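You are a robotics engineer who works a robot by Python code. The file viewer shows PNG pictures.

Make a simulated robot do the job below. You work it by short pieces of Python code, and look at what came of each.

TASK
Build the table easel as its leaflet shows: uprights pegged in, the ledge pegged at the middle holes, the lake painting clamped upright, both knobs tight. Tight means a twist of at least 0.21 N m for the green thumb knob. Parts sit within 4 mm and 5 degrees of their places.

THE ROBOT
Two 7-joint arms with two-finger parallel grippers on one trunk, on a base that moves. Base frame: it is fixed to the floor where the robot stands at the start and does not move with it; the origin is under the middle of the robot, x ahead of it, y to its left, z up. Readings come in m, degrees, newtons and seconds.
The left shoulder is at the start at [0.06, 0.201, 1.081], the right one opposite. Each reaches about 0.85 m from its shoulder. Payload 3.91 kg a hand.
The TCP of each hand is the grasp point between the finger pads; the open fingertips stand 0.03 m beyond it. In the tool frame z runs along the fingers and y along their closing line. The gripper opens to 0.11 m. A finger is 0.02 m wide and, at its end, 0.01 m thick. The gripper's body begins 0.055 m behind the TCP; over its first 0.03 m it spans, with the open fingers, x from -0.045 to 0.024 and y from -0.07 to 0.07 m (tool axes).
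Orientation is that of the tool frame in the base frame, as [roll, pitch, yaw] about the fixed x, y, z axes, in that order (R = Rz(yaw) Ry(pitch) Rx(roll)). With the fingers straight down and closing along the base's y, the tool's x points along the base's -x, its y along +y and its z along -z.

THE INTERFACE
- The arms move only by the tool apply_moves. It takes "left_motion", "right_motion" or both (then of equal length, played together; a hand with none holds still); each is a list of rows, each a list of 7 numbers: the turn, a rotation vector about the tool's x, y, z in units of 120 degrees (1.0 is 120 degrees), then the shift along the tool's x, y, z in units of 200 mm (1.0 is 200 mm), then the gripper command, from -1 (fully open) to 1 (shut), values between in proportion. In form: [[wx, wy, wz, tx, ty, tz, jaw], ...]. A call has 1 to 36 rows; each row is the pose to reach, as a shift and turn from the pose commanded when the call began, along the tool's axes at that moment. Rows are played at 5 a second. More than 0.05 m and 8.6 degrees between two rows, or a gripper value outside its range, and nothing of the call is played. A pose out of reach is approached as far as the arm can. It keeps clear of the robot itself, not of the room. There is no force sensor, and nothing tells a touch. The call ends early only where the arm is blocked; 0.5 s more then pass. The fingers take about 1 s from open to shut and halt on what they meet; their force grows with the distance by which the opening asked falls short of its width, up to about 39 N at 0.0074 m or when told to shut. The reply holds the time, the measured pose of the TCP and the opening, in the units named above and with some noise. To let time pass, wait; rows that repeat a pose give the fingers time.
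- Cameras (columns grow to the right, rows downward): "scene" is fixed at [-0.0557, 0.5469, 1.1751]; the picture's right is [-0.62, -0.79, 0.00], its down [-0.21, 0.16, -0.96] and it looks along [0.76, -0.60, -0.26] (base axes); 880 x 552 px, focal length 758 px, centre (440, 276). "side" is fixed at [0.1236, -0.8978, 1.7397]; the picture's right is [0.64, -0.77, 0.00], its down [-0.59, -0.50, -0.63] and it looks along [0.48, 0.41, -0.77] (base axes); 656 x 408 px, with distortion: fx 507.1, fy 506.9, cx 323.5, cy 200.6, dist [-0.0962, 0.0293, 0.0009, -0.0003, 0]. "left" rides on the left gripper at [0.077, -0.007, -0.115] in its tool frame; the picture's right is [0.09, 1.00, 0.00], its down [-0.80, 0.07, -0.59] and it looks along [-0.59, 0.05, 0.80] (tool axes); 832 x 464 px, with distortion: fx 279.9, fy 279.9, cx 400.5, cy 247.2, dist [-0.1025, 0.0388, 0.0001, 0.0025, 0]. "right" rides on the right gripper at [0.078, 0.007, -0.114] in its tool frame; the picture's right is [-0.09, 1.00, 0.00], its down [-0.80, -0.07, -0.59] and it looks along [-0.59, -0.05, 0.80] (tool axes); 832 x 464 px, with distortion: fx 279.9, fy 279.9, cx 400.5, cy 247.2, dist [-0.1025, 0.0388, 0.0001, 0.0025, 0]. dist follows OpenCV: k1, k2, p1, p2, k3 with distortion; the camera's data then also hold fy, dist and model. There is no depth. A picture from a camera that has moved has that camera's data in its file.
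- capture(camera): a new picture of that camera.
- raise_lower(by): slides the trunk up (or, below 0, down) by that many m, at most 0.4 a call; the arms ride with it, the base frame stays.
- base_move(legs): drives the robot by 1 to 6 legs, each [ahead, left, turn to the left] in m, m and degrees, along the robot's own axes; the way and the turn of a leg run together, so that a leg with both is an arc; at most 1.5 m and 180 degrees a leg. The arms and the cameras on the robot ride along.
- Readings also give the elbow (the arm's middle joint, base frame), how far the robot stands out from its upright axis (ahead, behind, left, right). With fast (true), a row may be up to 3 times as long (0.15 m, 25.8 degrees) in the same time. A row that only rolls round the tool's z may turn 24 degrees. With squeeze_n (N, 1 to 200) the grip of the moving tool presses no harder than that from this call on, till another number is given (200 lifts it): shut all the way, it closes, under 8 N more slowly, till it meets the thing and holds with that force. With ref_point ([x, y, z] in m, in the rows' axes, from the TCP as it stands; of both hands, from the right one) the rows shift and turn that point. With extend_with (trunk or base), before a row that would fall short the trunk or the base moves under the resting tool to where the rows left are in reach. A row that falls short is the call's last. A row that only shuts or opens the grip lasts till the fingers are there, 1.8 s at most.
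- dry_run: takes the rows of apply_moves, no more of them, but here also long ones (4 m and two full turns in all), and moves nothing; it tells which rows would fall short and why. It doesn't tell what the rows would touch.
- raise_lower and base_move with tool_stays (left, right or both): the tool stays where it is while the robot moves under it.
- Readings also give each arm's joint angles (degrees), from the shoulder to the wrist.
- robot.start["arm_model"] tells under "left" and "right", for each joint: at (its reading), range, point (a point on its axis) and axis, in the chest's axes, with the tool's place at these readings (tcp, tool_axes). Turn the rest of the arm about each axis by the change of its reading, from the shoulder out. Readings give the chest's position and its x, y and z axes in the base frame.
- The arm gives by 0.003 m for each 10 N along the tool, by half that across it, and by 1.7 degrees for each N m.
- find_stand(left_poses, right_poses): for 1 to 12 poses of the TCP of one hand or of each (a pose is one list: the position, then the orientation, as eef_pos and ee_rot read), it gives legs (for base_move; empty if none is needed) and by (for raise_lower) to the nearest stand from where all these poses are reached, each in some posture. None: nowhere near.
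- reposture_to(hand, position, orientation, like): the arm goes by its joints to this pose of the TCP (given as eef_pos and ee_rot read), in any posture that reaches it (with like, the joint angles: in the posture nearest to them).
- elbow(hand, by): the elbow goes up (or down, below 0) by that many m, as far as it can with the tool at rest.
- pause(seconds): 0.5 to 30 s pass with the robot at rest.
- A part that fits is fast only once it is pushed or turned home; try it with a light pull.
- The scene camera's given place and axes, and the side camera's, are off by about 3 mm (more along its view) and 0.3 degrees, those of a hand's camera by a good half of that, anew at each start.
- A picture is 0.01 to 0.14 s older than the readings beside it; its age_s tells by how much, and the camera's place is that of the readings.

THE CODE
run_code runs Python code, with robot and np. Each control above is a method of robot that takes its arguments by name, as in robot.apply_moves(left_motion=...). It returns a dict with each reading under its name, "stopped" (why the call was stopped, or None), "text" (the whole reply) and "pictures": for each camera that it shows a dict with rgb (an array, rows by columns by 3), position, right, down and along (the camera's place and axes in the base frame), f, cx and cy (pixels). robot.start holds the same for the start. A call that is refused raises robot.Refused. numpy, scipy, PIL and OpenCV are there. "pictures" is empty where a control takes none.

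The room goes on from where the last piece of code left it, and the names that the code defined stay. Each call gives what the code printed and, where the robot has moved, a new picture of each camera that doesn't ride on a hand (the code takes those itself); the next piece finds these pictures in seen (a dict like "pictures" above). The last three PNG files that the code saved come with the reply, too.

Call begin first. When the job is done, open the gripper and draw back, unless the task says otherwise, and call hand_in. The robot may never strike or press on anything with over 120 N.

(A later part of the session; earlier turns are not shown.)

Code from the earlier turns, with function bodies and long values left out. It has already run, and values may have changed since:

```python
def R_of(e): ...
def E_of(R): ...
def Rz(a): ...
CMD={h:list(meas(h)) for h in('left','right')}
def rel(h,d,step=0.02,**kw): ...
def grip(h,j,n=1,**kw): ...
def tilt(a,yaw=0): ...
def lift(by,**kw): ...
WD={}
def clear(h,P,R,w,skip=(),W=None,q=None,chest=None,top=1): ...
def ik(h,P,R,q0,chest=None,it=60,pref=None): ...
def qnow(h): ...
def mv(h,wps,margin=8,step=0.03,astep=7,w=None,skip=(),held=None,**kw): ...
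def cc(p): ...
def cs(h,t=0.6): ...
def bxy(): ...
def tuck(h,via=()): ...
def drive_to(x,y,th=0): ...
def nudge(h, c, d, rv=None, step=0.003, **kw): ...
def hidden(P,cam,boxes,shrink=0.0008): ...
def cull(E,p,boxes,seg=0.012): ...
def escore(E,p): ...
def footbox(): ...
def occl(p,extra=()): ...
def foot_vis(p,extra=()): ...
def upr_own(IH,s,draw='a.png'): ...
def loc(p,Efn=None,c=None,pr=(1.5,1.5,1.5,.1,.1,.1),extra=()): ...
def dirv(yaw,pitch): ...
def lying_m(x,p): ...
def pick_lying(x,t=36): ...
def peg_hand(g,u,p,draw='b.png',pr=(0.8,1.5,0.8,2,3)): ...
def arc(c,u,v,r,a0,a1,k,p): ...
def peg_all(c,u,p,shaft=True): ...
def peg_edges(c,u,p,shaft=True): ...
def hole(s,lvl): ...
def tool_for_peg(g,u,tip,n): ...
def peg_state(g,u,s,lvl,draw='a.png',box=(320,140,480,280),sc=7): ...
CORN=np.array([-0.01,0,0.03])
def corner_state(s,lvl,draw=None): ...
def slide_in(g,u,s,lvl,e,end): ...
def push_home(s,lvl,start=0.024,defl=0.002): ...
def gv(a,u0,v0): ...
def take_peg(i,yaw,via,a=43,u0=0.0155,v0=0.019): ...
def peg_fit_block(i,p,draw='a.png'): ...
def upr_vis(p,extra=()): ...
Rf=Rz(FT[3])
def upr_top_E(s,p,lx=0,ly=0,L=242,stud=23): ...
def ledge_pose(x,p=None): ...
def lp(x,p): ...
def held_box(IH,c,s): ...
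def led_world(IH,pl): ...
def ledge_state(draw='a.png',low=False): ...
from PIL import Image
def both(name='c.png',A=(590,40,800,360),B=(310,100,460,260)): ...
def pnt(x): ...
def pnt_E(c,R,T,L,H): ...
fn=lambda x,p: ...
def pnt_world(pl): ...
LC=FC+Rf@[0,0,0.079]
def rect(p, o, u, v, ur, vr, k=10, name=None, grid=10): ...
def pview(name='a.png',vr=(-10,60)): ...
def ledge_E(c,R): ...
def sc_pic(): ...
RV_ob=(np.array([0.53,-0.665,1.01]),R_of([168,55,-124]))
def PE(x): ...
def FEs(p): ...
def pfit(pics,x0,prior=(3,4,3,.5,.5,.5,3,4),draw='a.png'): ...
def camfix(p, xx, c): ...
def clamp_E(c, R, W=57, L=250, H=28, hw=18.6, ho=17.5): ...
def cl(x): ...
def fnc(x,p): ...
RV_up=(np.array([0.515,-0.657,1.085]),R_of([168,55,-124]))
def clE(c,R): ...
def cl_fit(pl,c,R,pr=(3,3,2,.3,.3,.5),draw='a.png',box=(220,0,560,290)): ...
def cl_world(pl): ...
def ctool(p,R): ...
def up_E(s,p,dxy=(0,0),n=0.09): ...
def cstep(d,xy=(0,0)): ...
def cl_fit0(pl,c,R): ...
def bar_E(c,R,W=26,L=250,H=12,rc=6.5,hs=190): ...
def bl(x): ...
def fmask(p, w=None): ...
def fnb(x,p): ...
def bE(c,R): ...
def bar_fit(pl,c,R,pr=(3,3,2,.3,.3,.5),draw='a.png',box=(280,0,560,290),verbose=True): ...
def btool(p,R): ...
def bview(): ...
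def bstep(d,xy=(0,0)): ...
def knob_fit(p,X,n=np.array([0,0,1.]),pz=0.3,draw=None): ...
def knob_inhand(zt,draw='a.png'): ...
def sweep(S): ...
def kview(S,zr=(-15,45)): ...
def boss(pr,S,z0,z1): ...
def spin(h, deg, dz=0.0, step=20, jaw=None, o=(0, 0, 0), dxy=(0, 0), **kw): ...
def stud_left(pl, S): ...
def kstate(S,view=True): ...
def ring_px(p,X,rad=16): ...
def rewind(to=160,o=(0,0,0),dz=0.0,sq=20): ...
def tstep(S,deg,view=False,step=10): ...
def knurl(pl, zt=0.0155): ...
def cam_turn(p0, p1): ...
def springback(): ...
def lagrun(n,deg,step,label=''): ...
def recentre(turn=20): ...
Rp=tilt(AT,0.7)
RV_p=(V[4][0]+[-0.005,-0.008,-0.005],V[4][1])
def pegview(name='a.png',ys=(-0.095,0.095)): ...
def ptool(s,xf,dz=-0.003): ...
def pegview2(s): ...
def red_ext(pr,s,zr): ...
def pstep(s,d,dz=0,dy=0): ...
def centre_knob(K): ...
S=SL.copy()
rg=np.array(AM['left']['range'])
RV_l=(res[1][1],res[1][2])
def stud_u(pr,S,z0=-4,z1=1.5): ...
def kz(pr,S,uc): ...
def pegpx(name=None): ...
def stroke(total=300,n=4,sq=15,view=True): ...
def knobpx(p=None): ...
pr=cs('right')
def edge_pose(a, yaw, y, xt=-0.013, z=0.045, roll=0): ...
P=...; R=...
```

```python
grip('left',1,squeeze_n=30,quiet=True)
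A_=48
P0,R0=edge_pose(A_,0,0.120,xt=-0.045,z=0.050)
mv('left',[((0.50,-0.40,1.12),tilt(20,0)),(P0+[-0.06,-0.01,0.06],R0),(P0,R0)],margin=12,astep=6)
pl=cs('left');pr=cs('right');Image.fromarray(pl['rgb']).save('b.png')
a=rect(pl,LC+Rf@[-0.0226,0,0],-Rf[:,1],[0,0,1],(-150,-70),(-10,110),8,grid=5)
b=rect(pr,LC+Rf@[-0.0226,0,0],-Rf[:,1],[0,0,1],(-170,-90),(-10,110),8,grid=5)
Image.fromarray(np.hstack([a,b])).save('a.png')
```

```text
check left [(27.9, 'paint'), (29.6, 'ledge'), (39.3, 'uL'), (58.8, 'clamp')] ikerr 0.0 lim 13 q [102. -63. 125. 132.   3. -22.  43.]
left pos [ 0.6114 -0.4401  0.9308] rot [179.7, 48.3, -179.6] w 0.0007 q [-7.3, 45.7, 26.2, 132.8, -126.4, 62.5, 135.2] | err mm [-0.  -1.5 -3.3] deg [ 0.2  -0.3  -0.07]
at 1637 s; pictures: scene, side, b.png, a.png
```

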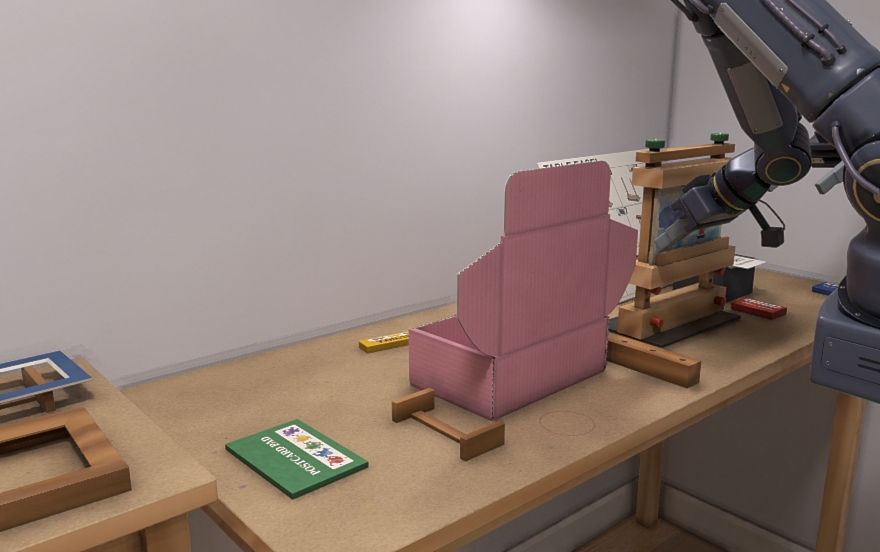

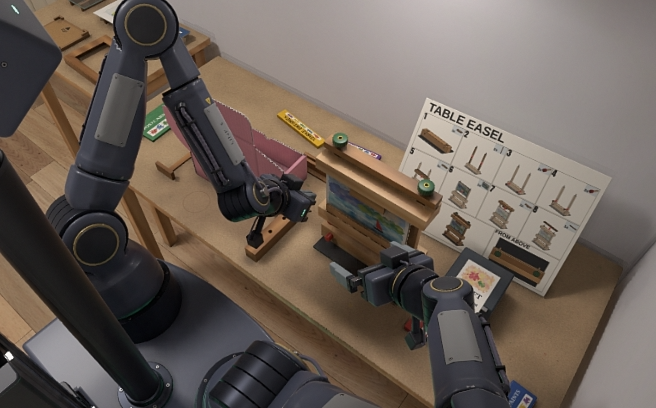

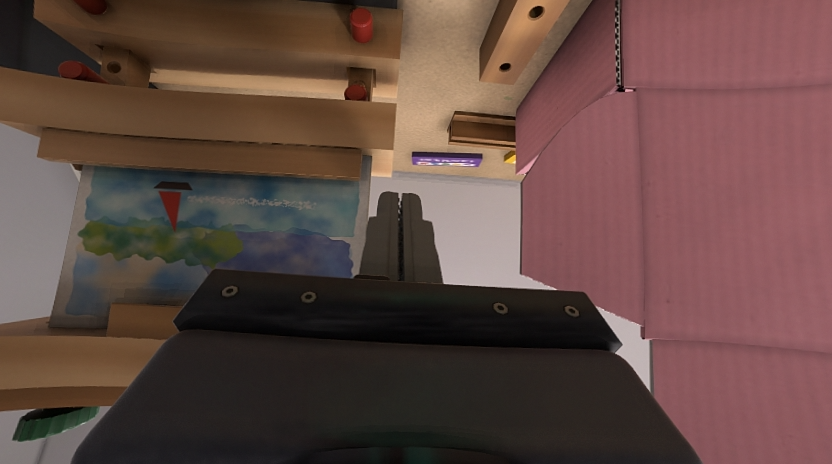

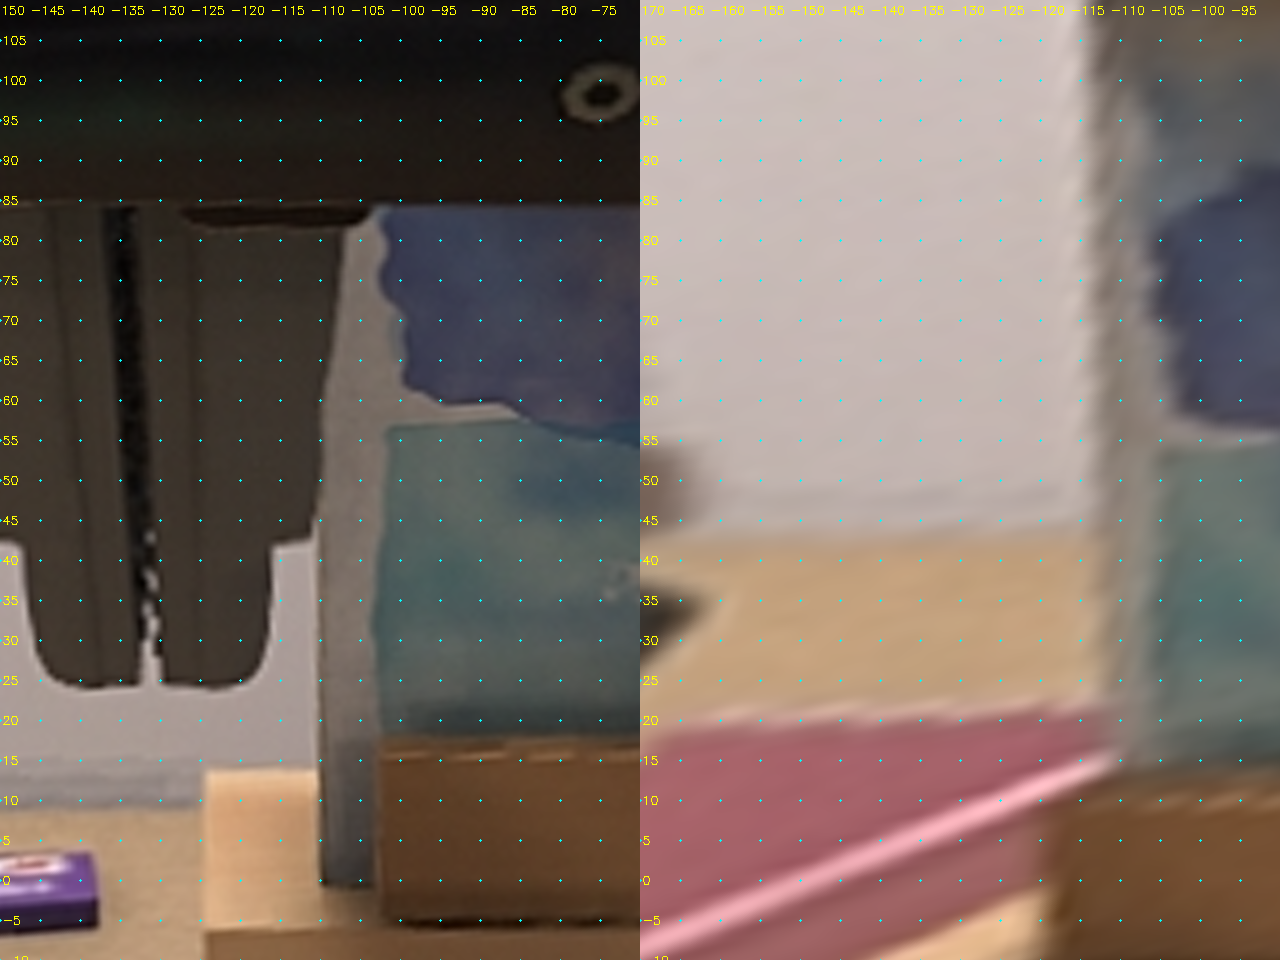

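```python
def pv():
    pl=cs('left');pr=cs('right',0.3)
    a=rect(pl,LC+Rf@[-0.0226,0,0],-Rf[:,1],[0,0,1],(-140,-80),(-10,100),8,grid=5)
    b=rect(pr,LC+Rf@[-0.0226,0,0],-Rf[:,1],[0,0,1],(70,130),(-10,100),8,grid=5)
    c=rect(sc_pic(),LC+Rf@[0,0.112,0],-Rf[:,0],[0,0,1],(-25,50),(-10,100),8,grid=5)
    Image.fromarray(np.hstack([a,b,c])).save('a.png');P,R=pl['tcp']
    W_=np.array([Rf.T@(P+R@np.array([sx*0.01,sy*0.01,0.03])-LC) for sx in(-1,1) for sy in(-1,1)])
    print('tip x %.1f  side y %.1f  low z %.1f'%(W_[:,0].max()*1e3,W_[:,1].min()*1e3,W_[:,2].min()*1e3),'err',np.round((P-CMD['left'][0])*1e3,1),'q',np.round(qnow('left')));return pl,pr
P1,R1=edge_pose(A_,0,0.119,xt=-0.013,z=0.050)
mv('left',[(P1,R1)],margin=4,step=0.006)
pl,pr=pv()
```

```text
check left [(13.0, 'paint'), (15.2, 'uL'), (17.1, 'ledge')] ikerr 0.0 lim 21 q [  -5.   46.   25.  127. -126.   57.  130.]
left pos [ 0.6434 -0.4387  0.9339] rot [179.7, 48.3, -179.6] w 0.0007 q [-5.7, 45.7, 25.2, 127.4, -126.3, 58.3, 130.4] | err mm [-0.   0.5 -0.2] deg [ 0.2  -0.3  -0.07]
Traceback (most recent call last):
  File "code210", line 11, in <module>
    pl,pr=pv()
          ~~^^
  File "code210", line 2, in pv
    pl=cs('left');pr=cs('right',0.3)
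                     ~~^^^^^^^^^^^^^
  File "code34", line 12, in cs
    def cs(h,t=0.6): return cc(snap(h,t=t))
                               ~~~~^^^^^^^
  File "code12", line 8, in snap
    upd(robot.pause(seconds=t)); p=cap(c,name,**kw); p['q']=list(ST['last'][c+'_joint angles']) if c in CMD else None; p['cam']=c; return p
        ~~~~~~~~~~~^^^^^^^^^^^
Refused: 0.3 is not a number from 0.5 to 30
at 1640 s; pictures: scene, side
```

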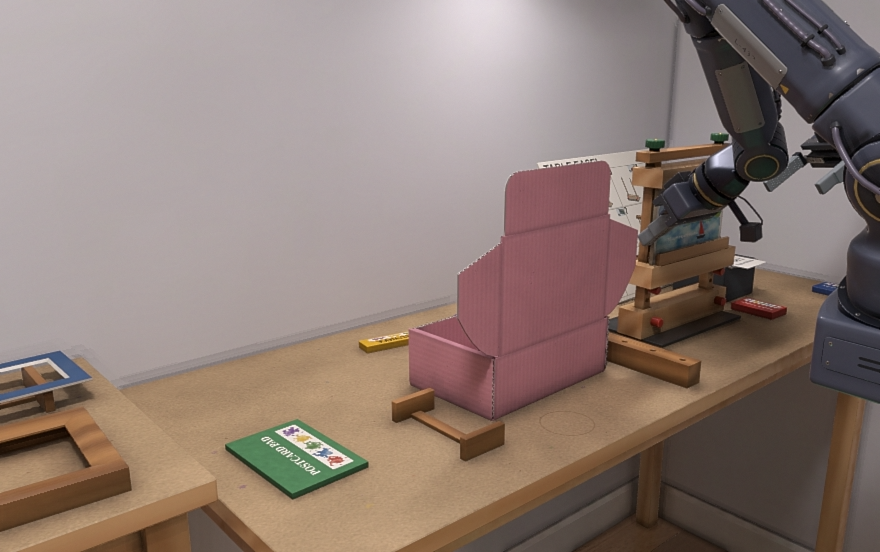

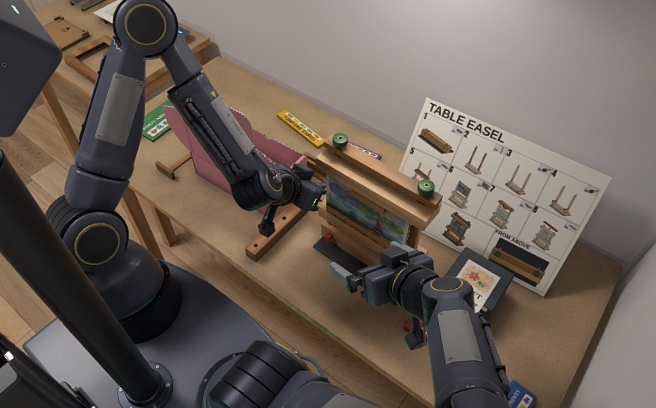

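```python
def pv():
    pl=cs('left');pr=cs('right',0.5)
    a=rect(pl,LC+Rf@[-0.0226,0,0],-Rf[:,1],[0,0,1],(-140,-80),(-10,100),8,grid=5)
    b=rect(pr,LC+Rf@[-0.0226,0,0],-Rf[:,1],[0,0,1],(70,130),(-10,100),8,grid=5)
    c=rect(sc_pic(),LC+Rf@[0,0.112,0],-Rf[:,0],[0,0,1],(-25,50),(-10,100),8,grid=5)
    Image.fromarray(np.hstack([a,b,c])).save('a.png');P,R=pl['tcp']
    W_=np.array([Rf.T@(P+R@np.array([sx*0.01,sy*0.01,0.03])-LC) for sx in(-1,1) for sy in(-1,1)])
    print('tip x %.1f  side y %.1f  low z %.1f'%(W_[:,0].max()*1e3,W_[:,1].min()*1e3,W_[:,2].min()*1e3),'err',np.round((P-CMD['left'][0])*1e3,1),'q',np.round(qnow('left')));return pl,pr
pl,pr=pv();Image.open('a.png').save('b.png')
rel('left',Rf@[0,-0.012,0],0.002,quiet=True)
pl,pr=pv()
```

```text
tip x -12.7  side y 119.4  low z 35.7 err [0.3 0.3 0.5] q [  -6.   46.   25.  128. -126.   58.  130.]
tip x -10.5  side y 109.1  low z 32.7 err [ 2.4  2.  -2.4] q [  -7.   47.   26.  126. -125.   59.  130.]
at 1643 s; pictures: scene, side, b.png, a.png
```

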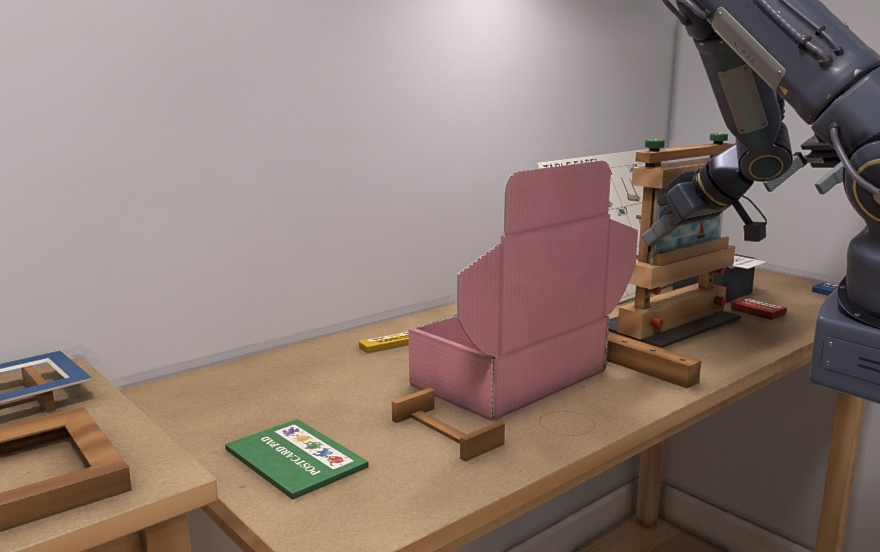

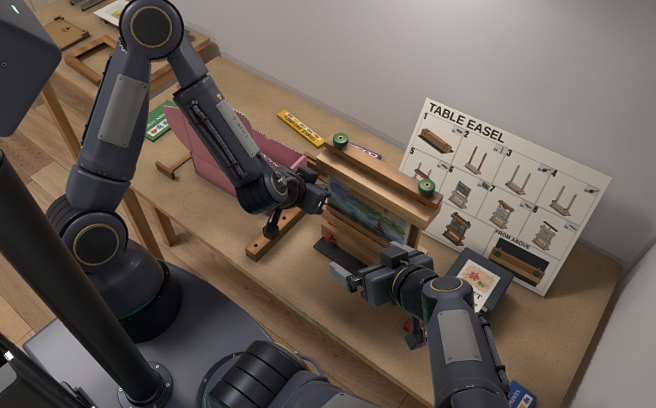

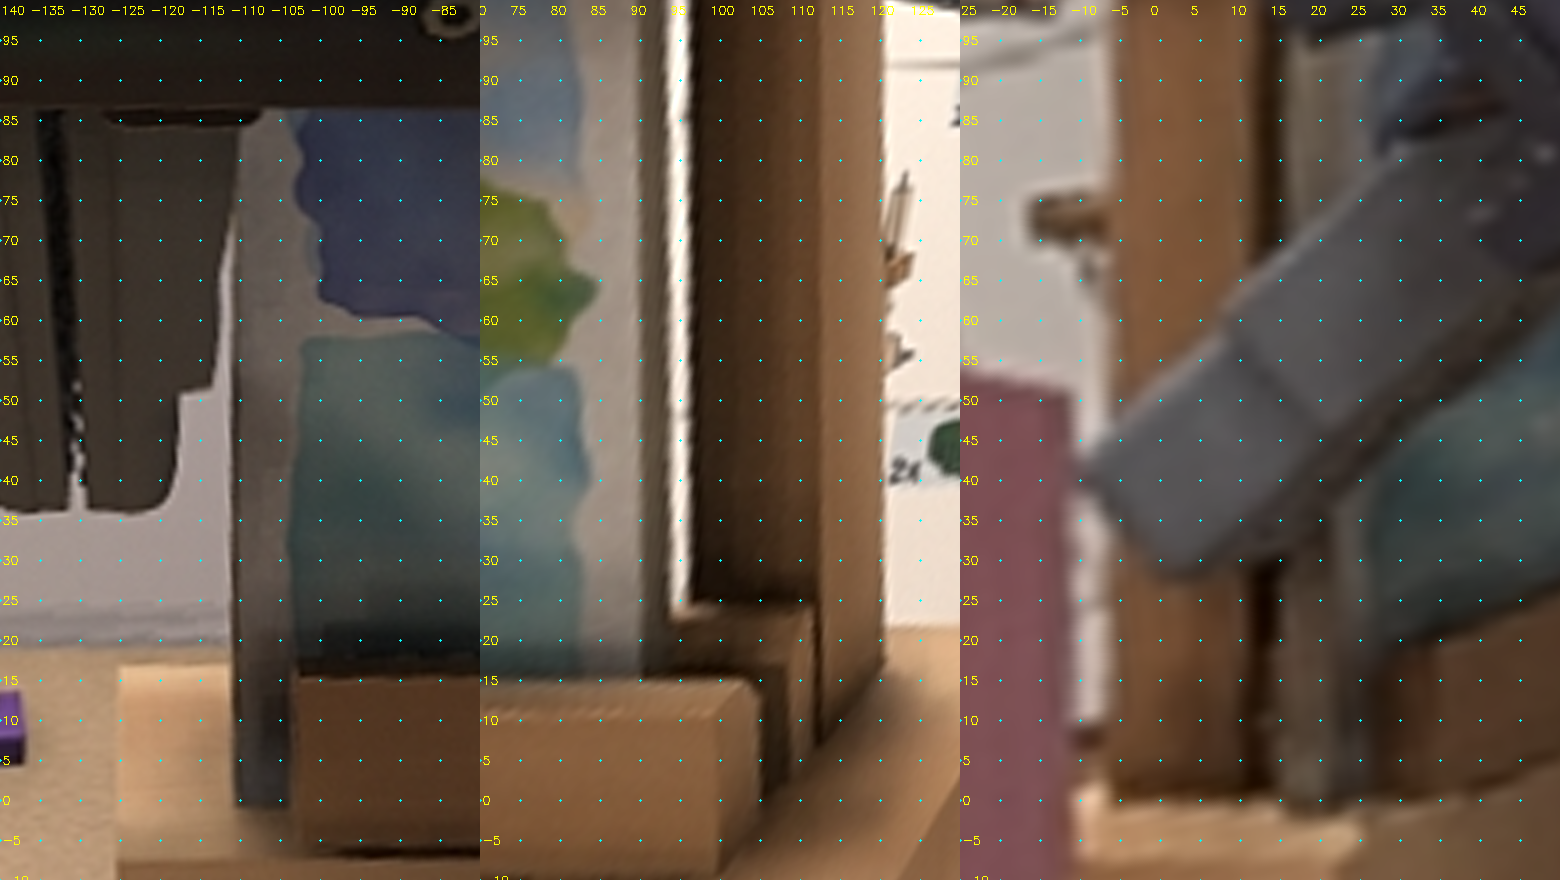

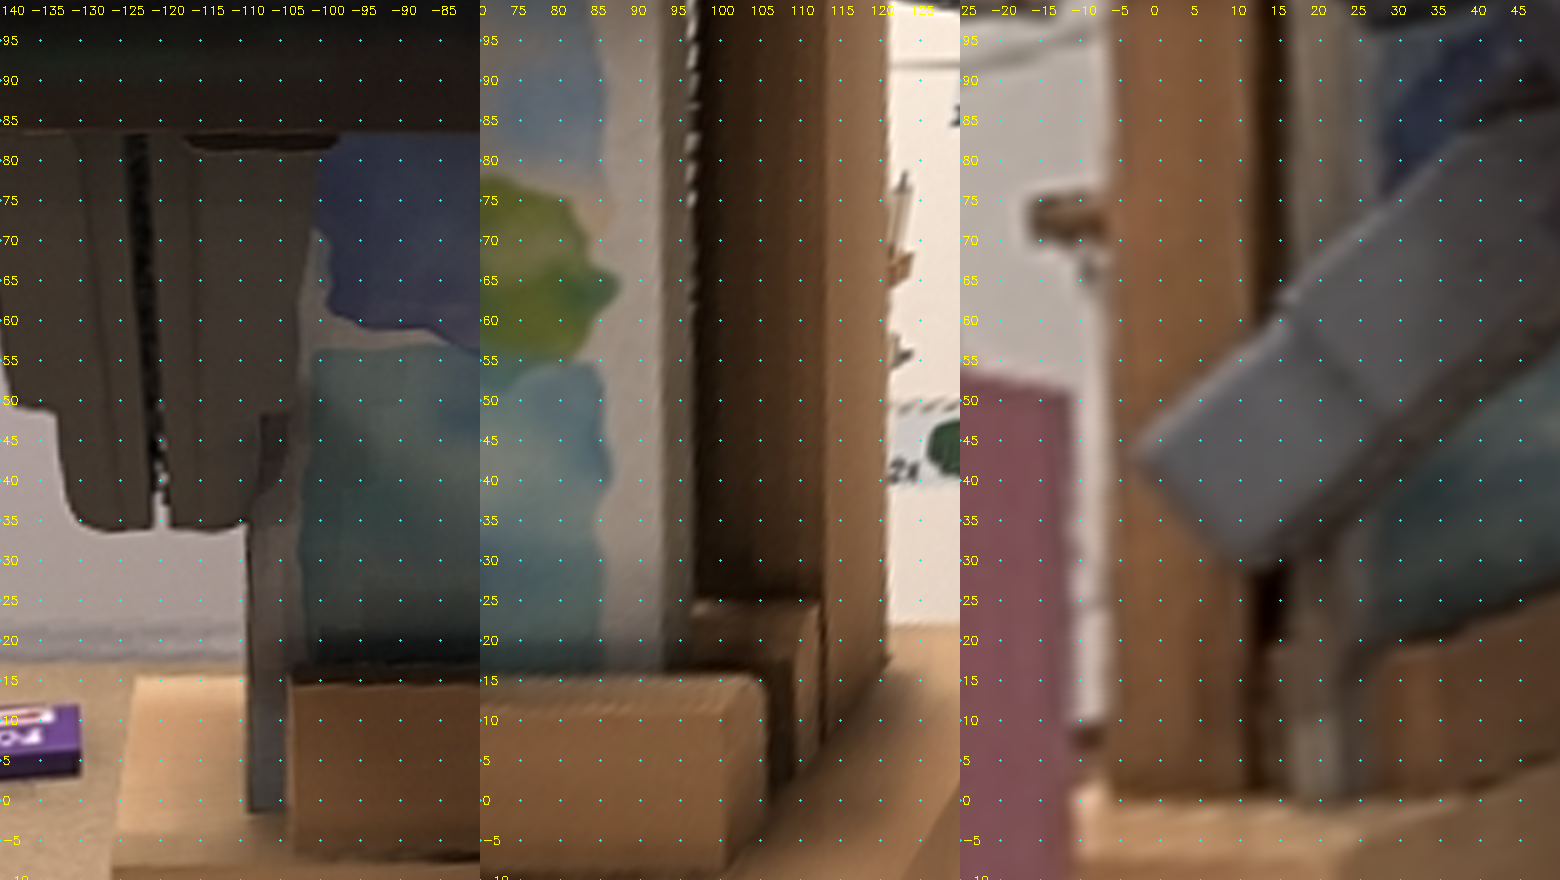

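```python
rel('left',Rf@[-0.0025,-0.005,0.001],0.0015,quiet=True)
pl,pr=pv()
```

```text
tip x -13.9  side y 103.5  low z 33.4 err [ 1.5  1.3 -2.7] q [  -8.   47.   26.  126. -124.   60.  130.]
at 1645 s; pictures: scene, side, a.png
```

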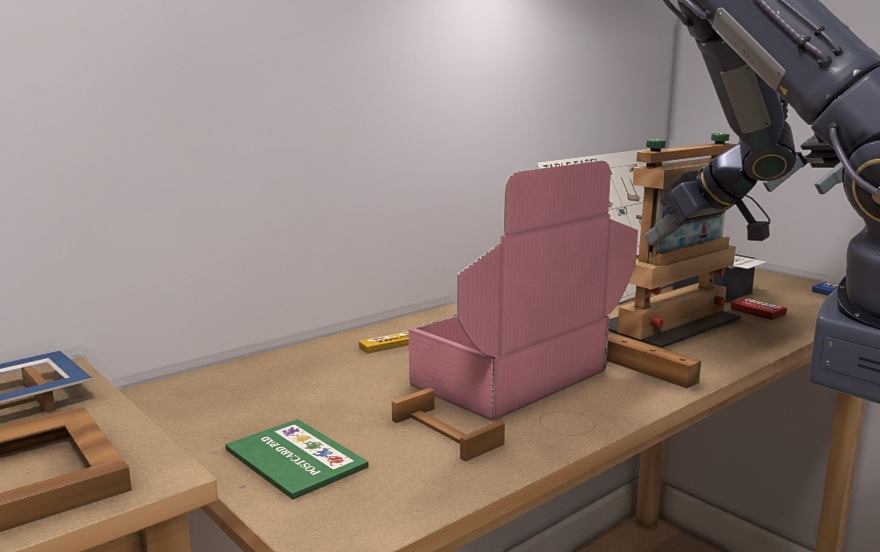

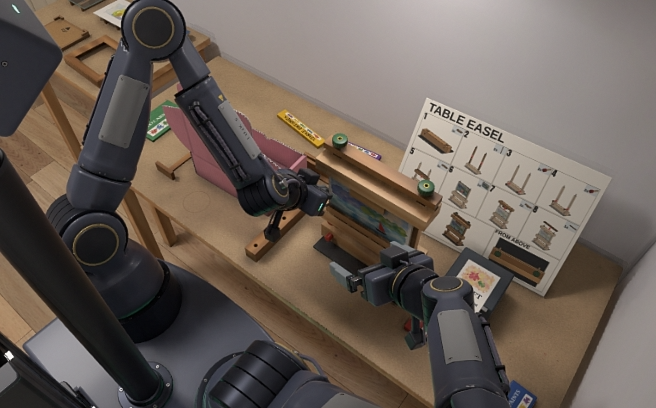

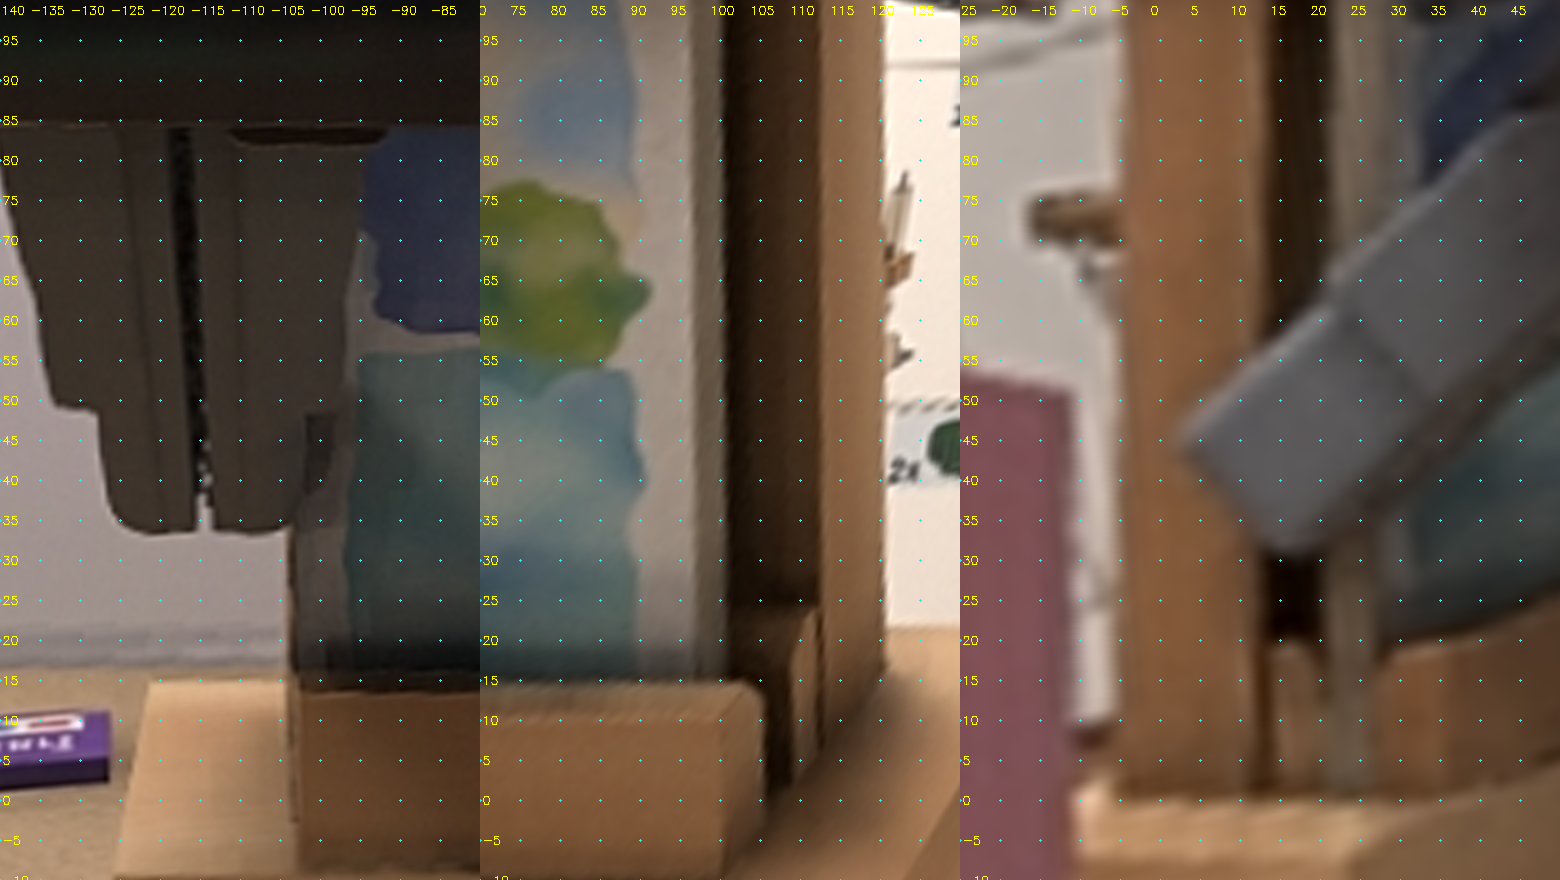

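```python
rel('left',Rf@[0,-0.003,0],0.001,quiet=True)
pl,pr=pv();Image.open('a.png').save('b.png')
rel('left',Rf@[0,0.014,0],0.002,quiet=True)
pl,pr=pv()
```

```text
tip x -12.5  side y 100.8  low z 34.5 err [ 2.9  1.7 -1.6] q [  -8.   48.   26.  126. -124.   60.  130.]
tip x -13.2  side y 113.8  low z 34.9 err [ 2.3  0.7 -1.2] q [  -7.   46.   26.  127. -125.   59.  130.]
at 1650 s; pictures: scene, side, b.png, a.png
```

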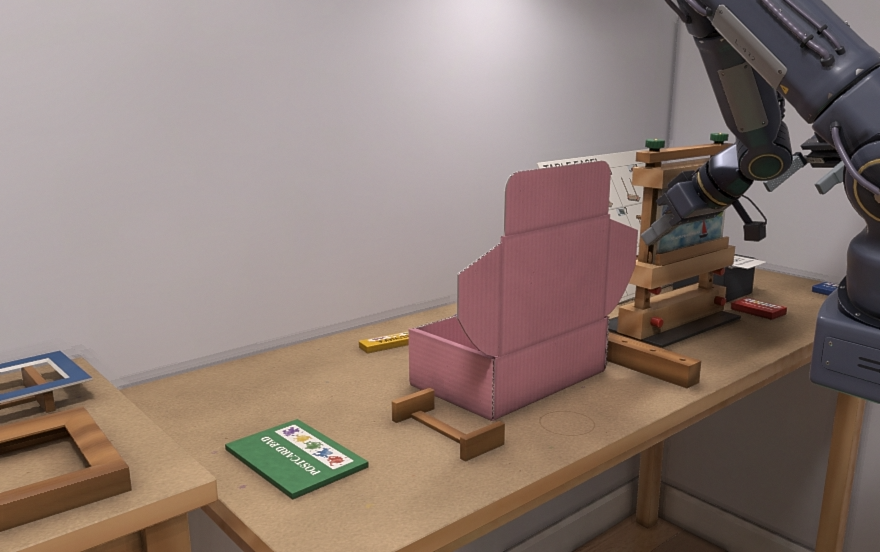

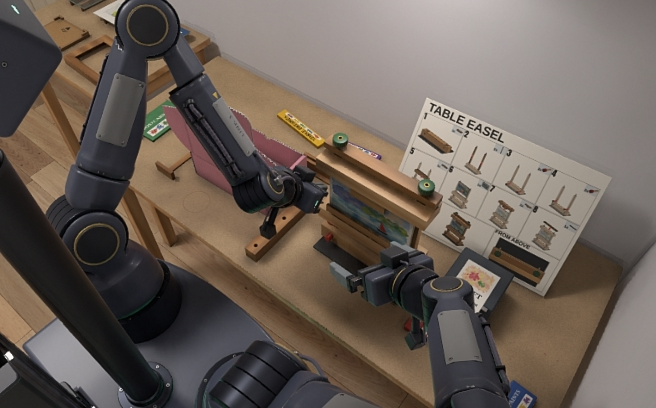

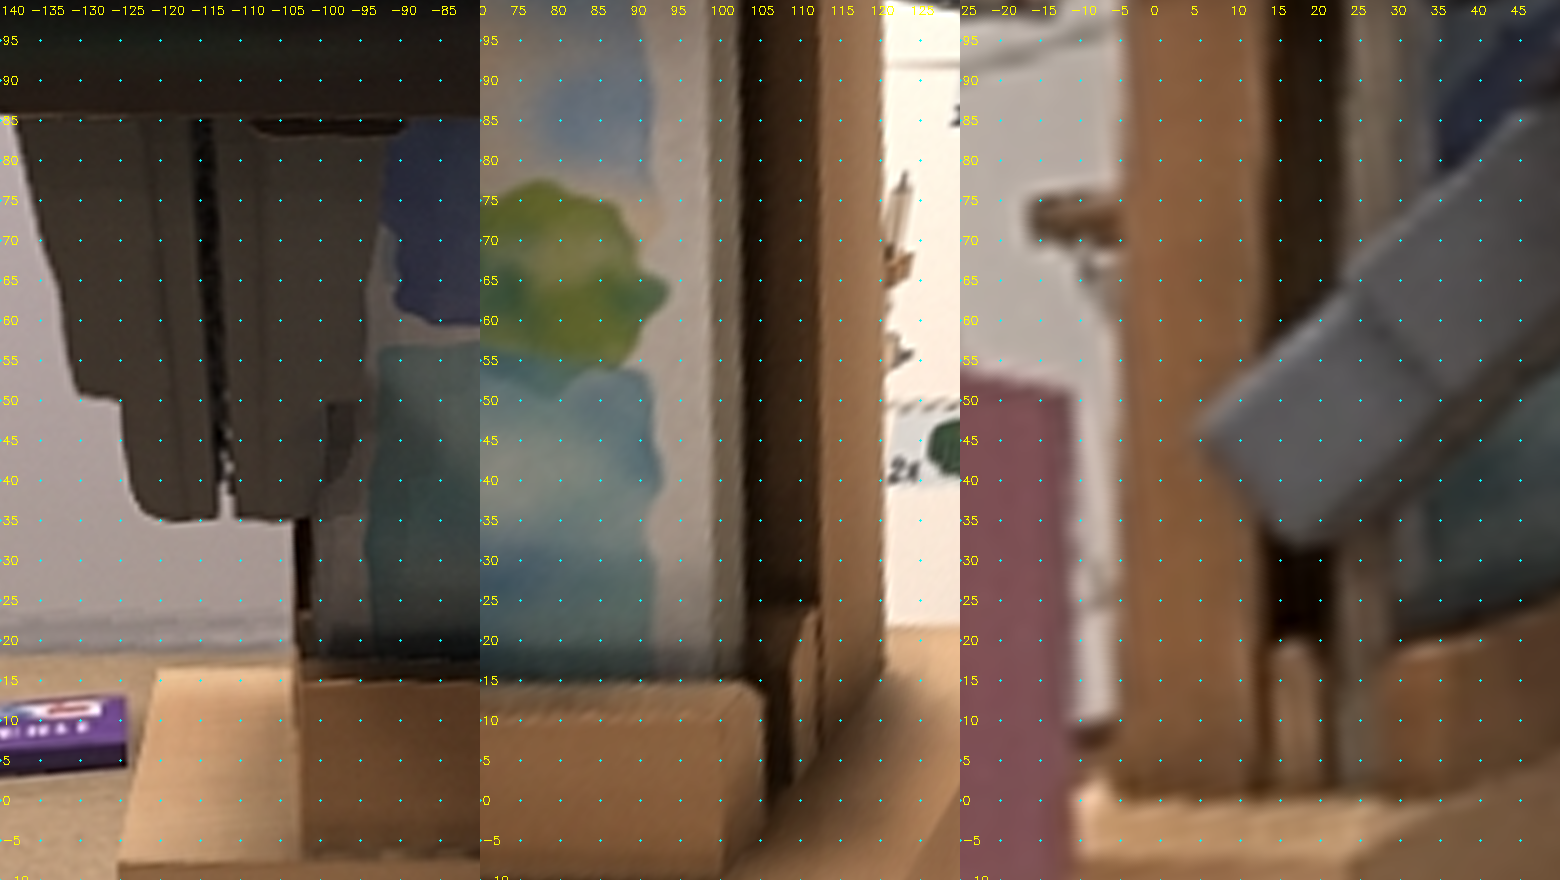

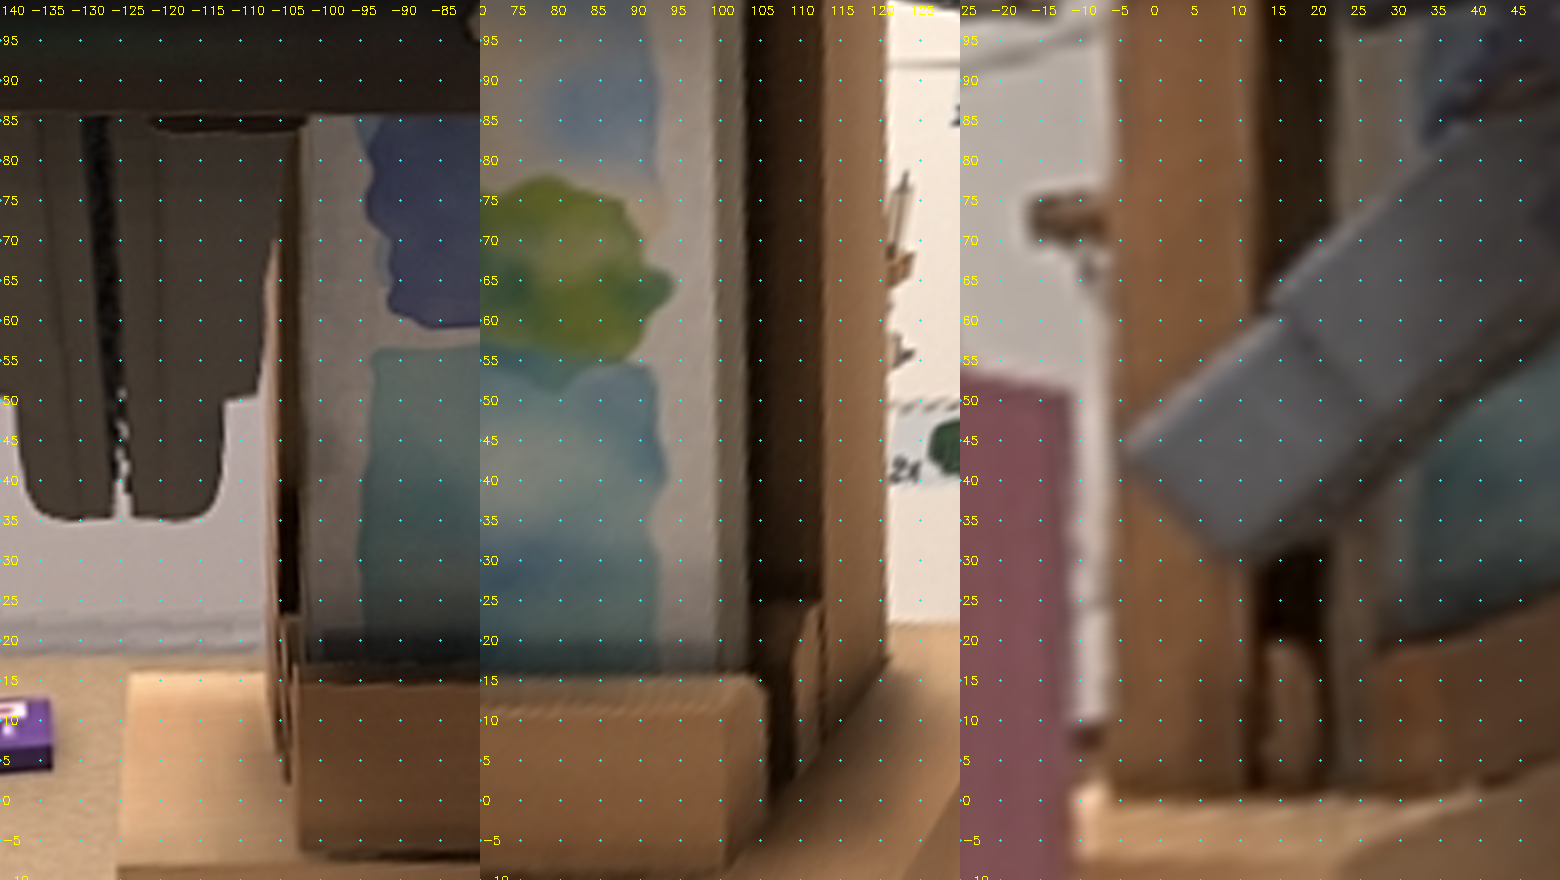

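```python
rel('left',Rf@[0,-0.0152,0],0.002,quiet=True)
pl,pr=pv();Image.open('a.png').save('b.png')
rel('left',Rf@[0,0.014,0],0.002,quiet=True)
pl,pr=pv()
rel('left',Rf@[-0.04,0,0.005],0.01)
```

```text
tip x -12.9  side y 99.7  low z 34.5 err [ 2.5  1.7 -1.6] q [  -9.   48.   26.  126. -123.   60.  130.]
tip x -14.1  side y 113.1  low z 34.5 err [ 1.3  1.3 -1.6] q [  -7.   46.   26.  127. -125.   59.  131.]
left pos [ 0.5995 -0.4458  0.9393] rot [179.6, 48.1, -179.4] w 0.0006 q [-8.9, 44.8, 27.9, 134.0, -123.7, 64.0, 135.4] | err mm [-1.5  1.1 -0.8] deg [ 0.27 -0.1   0.2 ]
at 1657 s; pictures: scene, side, b.png, a.png
```

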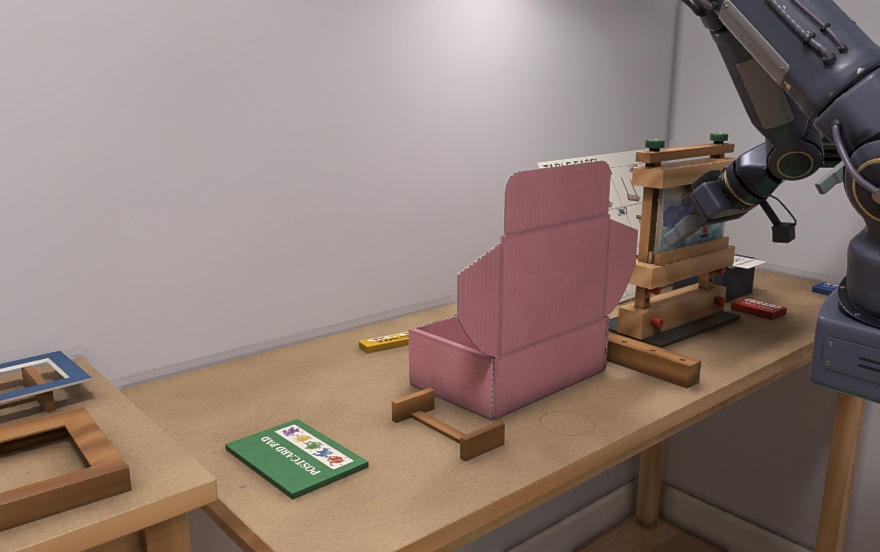

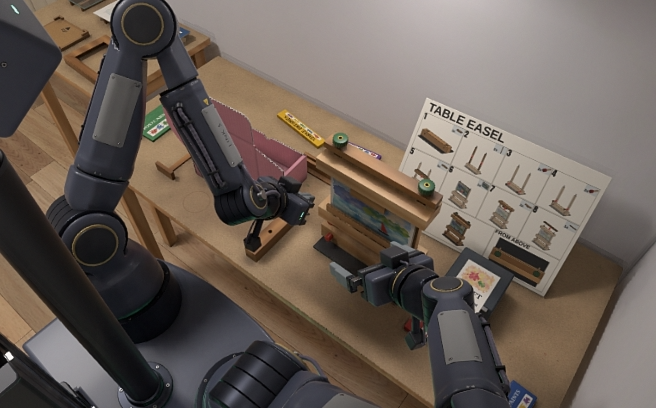

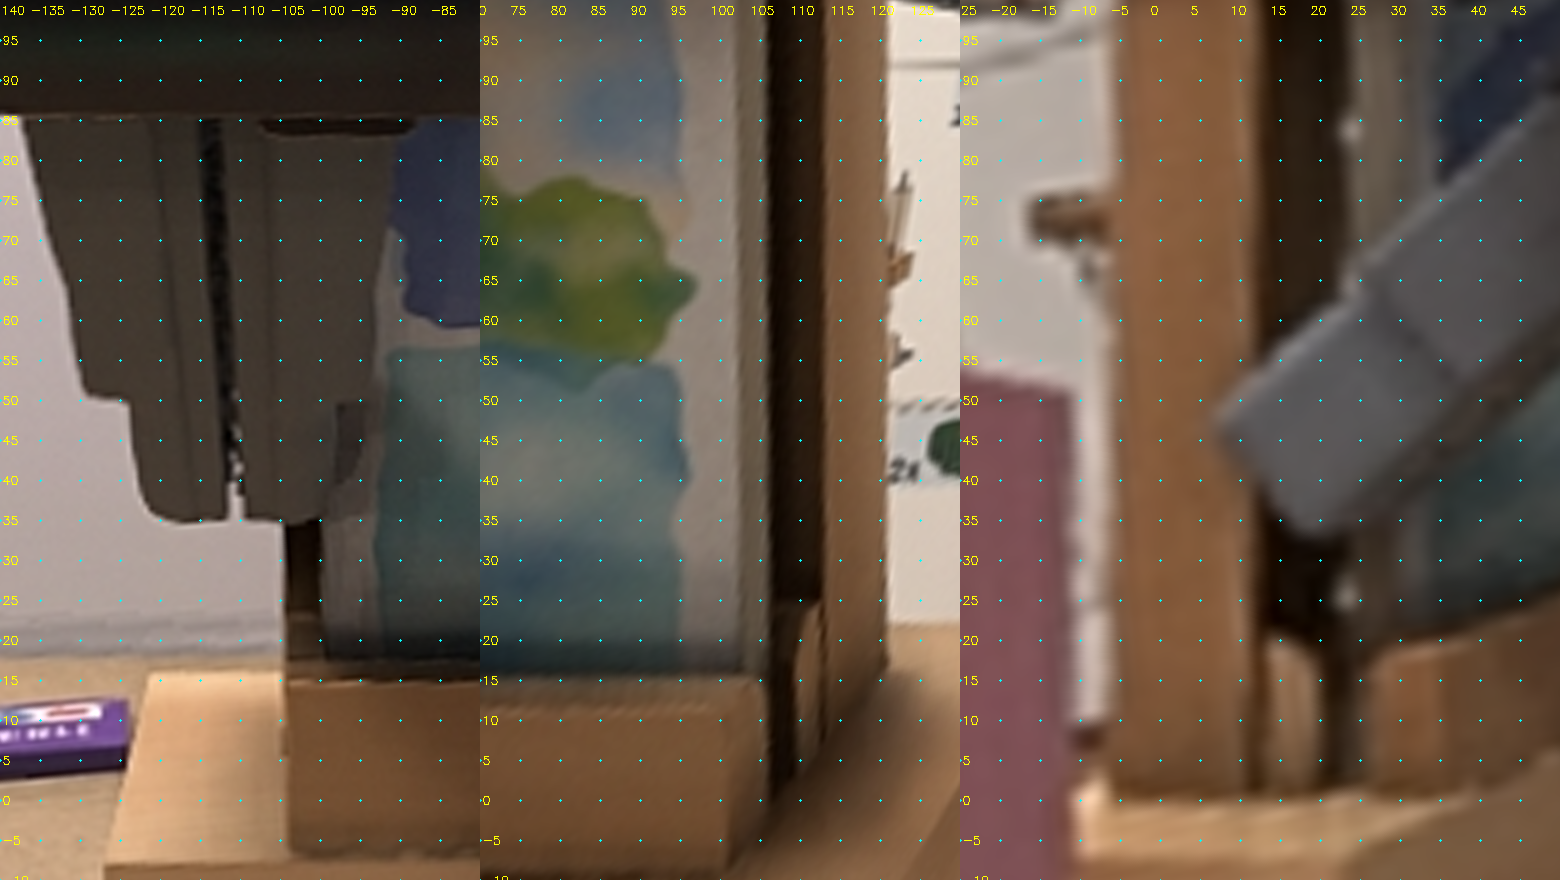

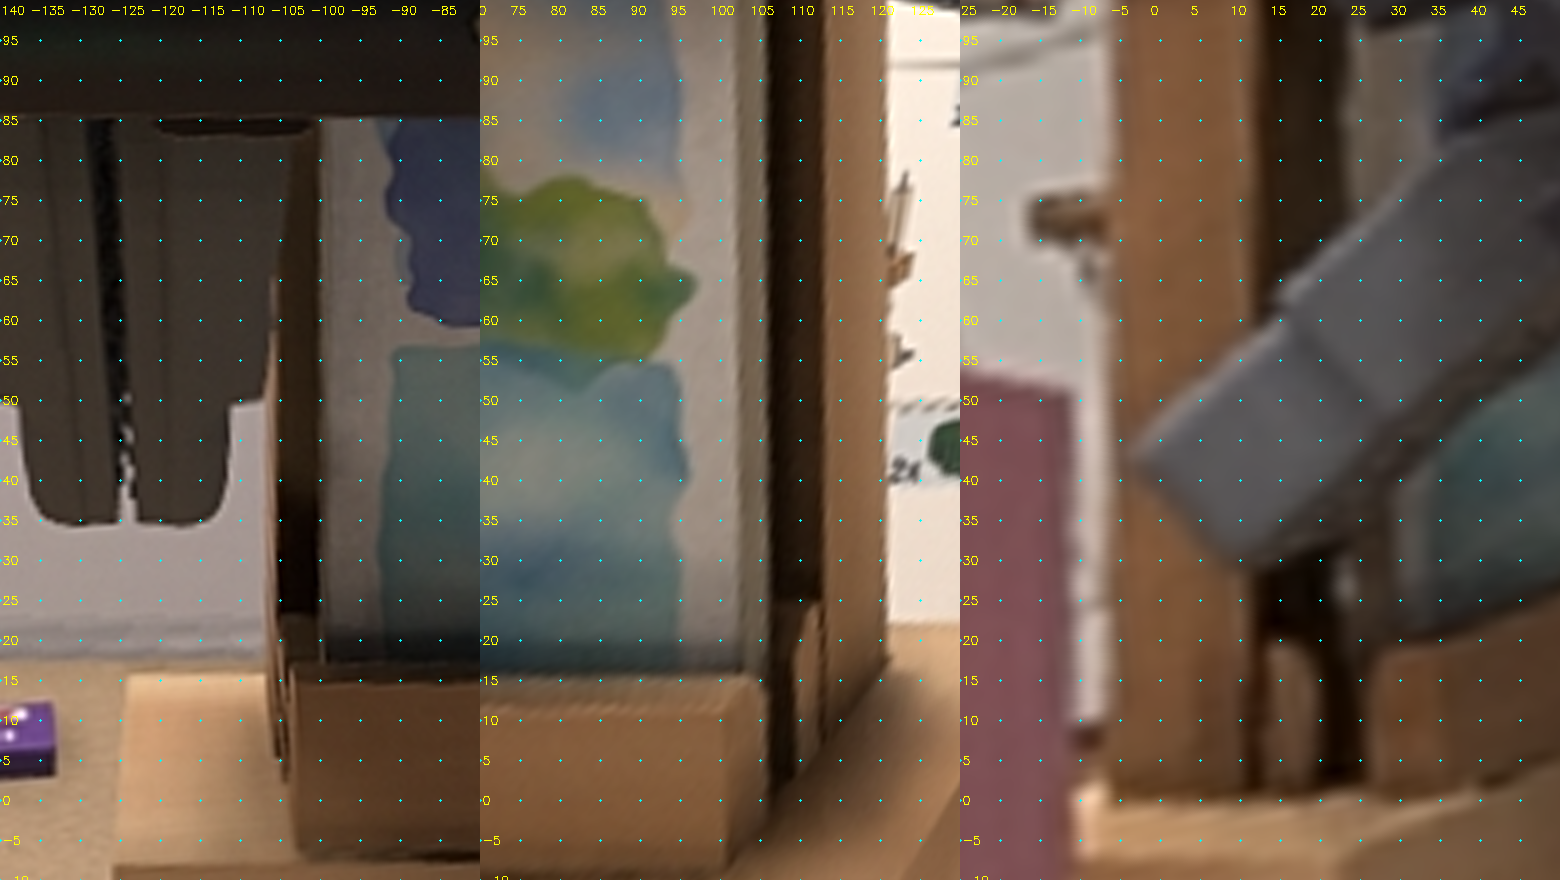

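```python
mv('left',[(P0+[-0.06,-0.01,0.06],R0),((0.50,-0.40,1.12),tilt(20,0))],margin=12,astep=6);tuck('left')
mv('right',[((0.47,-0.72,1.08),RV_ob[1])],margin=15);tuck('right')
drive_to(0.10,-0.50);drive_to(0.04,-0.44)
lift(-0.05)
print(bxy(),np.round(qnow('left')),np.round(qnow('right')))
```

```text
check left [(43.0, 'paint'), (56.0, 'ledge'), (56.9, 'uL'), (60.0, 'clamp')] ikerr 0.0 lim 13 q [  3.  -3.  44. 121. -30.  61.  52.]
left pos [ 0.4985 -0.4     1.1195] rot [-180.0, 20.1, 179.9] w 0.0006 q [1.9, -3.5, 42.8, 122.1, -29.6, 60.8, 51.9] | err mm [-1.5  0.  -0.5] deg [-0.  -0.1 -0.1]
check left [(127.5, 'lid'), (155.2, 'clamp'), (160.9, 'flap5'), (187.0, 'flap4')] ikerr 0.0 lim 30 q [ 14. -17.   9. 116. -18.  79.  -2.]
left pos [ 0.4478 -0.1988  1.1285] rot [-179.9, 0.0, 179.8] w 0.0006 q [12.5, -17.4, 7.6, 116.3, -17.9, 79.5, -2.4] | err mm [-0.2  0.6 -1.5] deg [-0.1  0.  -0.2]
check right [(55.9, 'clamp'), (68.7, 'wallr/arm'), (71.9, 'paint'), (108.9, 'knobR')] ikerr 0.0 lim 20 q [-48. -28. -65. 130.  13.  56. -89.]
right pos [ 0.4685 -0.7209  1.0796] rot [168.6, 54.9, -123.7] w 0.1102 q [-46.7, -29.5, -63.3, 130.4, 12.4, 55.7, -87.2] | err mm [-1.5 -0.9 -0.4] deg [-0.27 -0.23 -0.19]
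check right [(121.8, 'clamp'), (126.8, 'wallr/arm'), (140.1, 'knobR'), (145.3, 'topbar')] ikerr 0.0 lim 22 q [ -2. -17.  -2. 116. -21.  81.   3.]
right pos [ 0.4456 -0.7996  1.1311] rot [-179.8, 0.0, 179.4] w 0.1102 q [-0.5, -17.5, -1.1, 116.3, -20.8, 81.3, 3.1] | err mm [-2.4 -0.2  1.1] deg [-0.2  0.  -0.6]
None [0.1004, -0.5053, 0.1] [0.313, 0.287, 0.359, 0.376] [0.1002, -0.5008, 1.0795]
None [0.0412, -0.4355, 0.0] [0.313, 0.287, 0.36, 0.375] [0.0405, -0.4347, 1.0797]
None [0.0409, -0.4373, 1.0298] [-0.474, 0.116]
[ 0.0413 -0.4356  0.    ] [ 13. -17.   8. 116. -18.  79.  -2.] [ -1. -18.  -1. 116. -21.  81.   3.]
at 1670 s; pictures: scene, side
```

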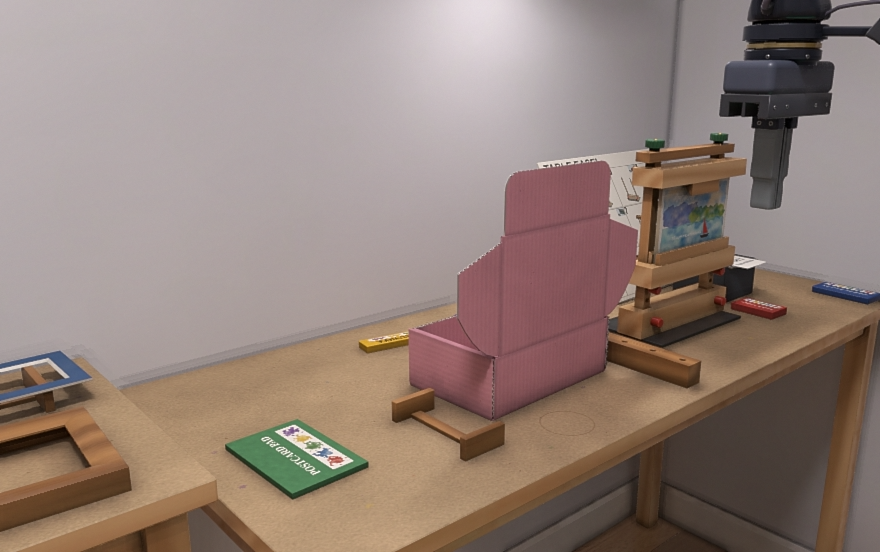

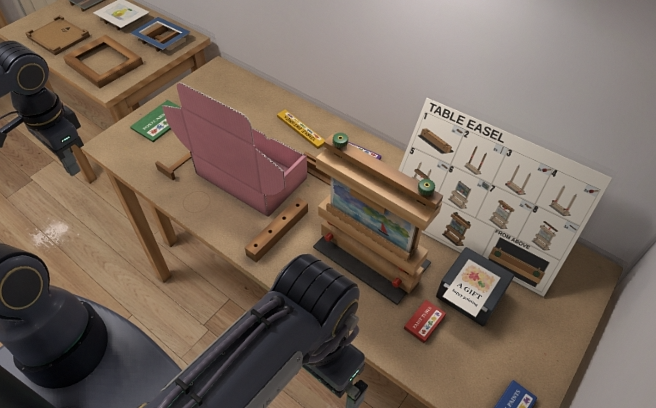

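```python
mv('right',[((0.48,-0.82,1.0),tilt(0,30)),((0.60,-0.85,0.97),R_of([-170,35,-135])),RV_p],margin=12)
pr=pegview();Image.fromarray(pr['rgb']).save('b.png')
```

```text
check right [(49.4, 'gift'), (67.4, 'ledge'), (86.7, 'wallr/arm'), (92.6, 'uR')] ikerr 0.0 lim 36 q [  43.   61.   28.   52.   32.   49. -119.]
right pos [ 0.734  -0.8247  0.9033] rot [-146.0, 60.9, -101.5] w 0.1102 q [44.1, 60.7, 29.2, 53.2, 31.4, 48.2, -119.1] | err mm [ 0.2 -0.4 -0.2] deg [ 0.03  0.09 -0.33]
at 1676 s; pictures: scene, side, a.png, b.png
```

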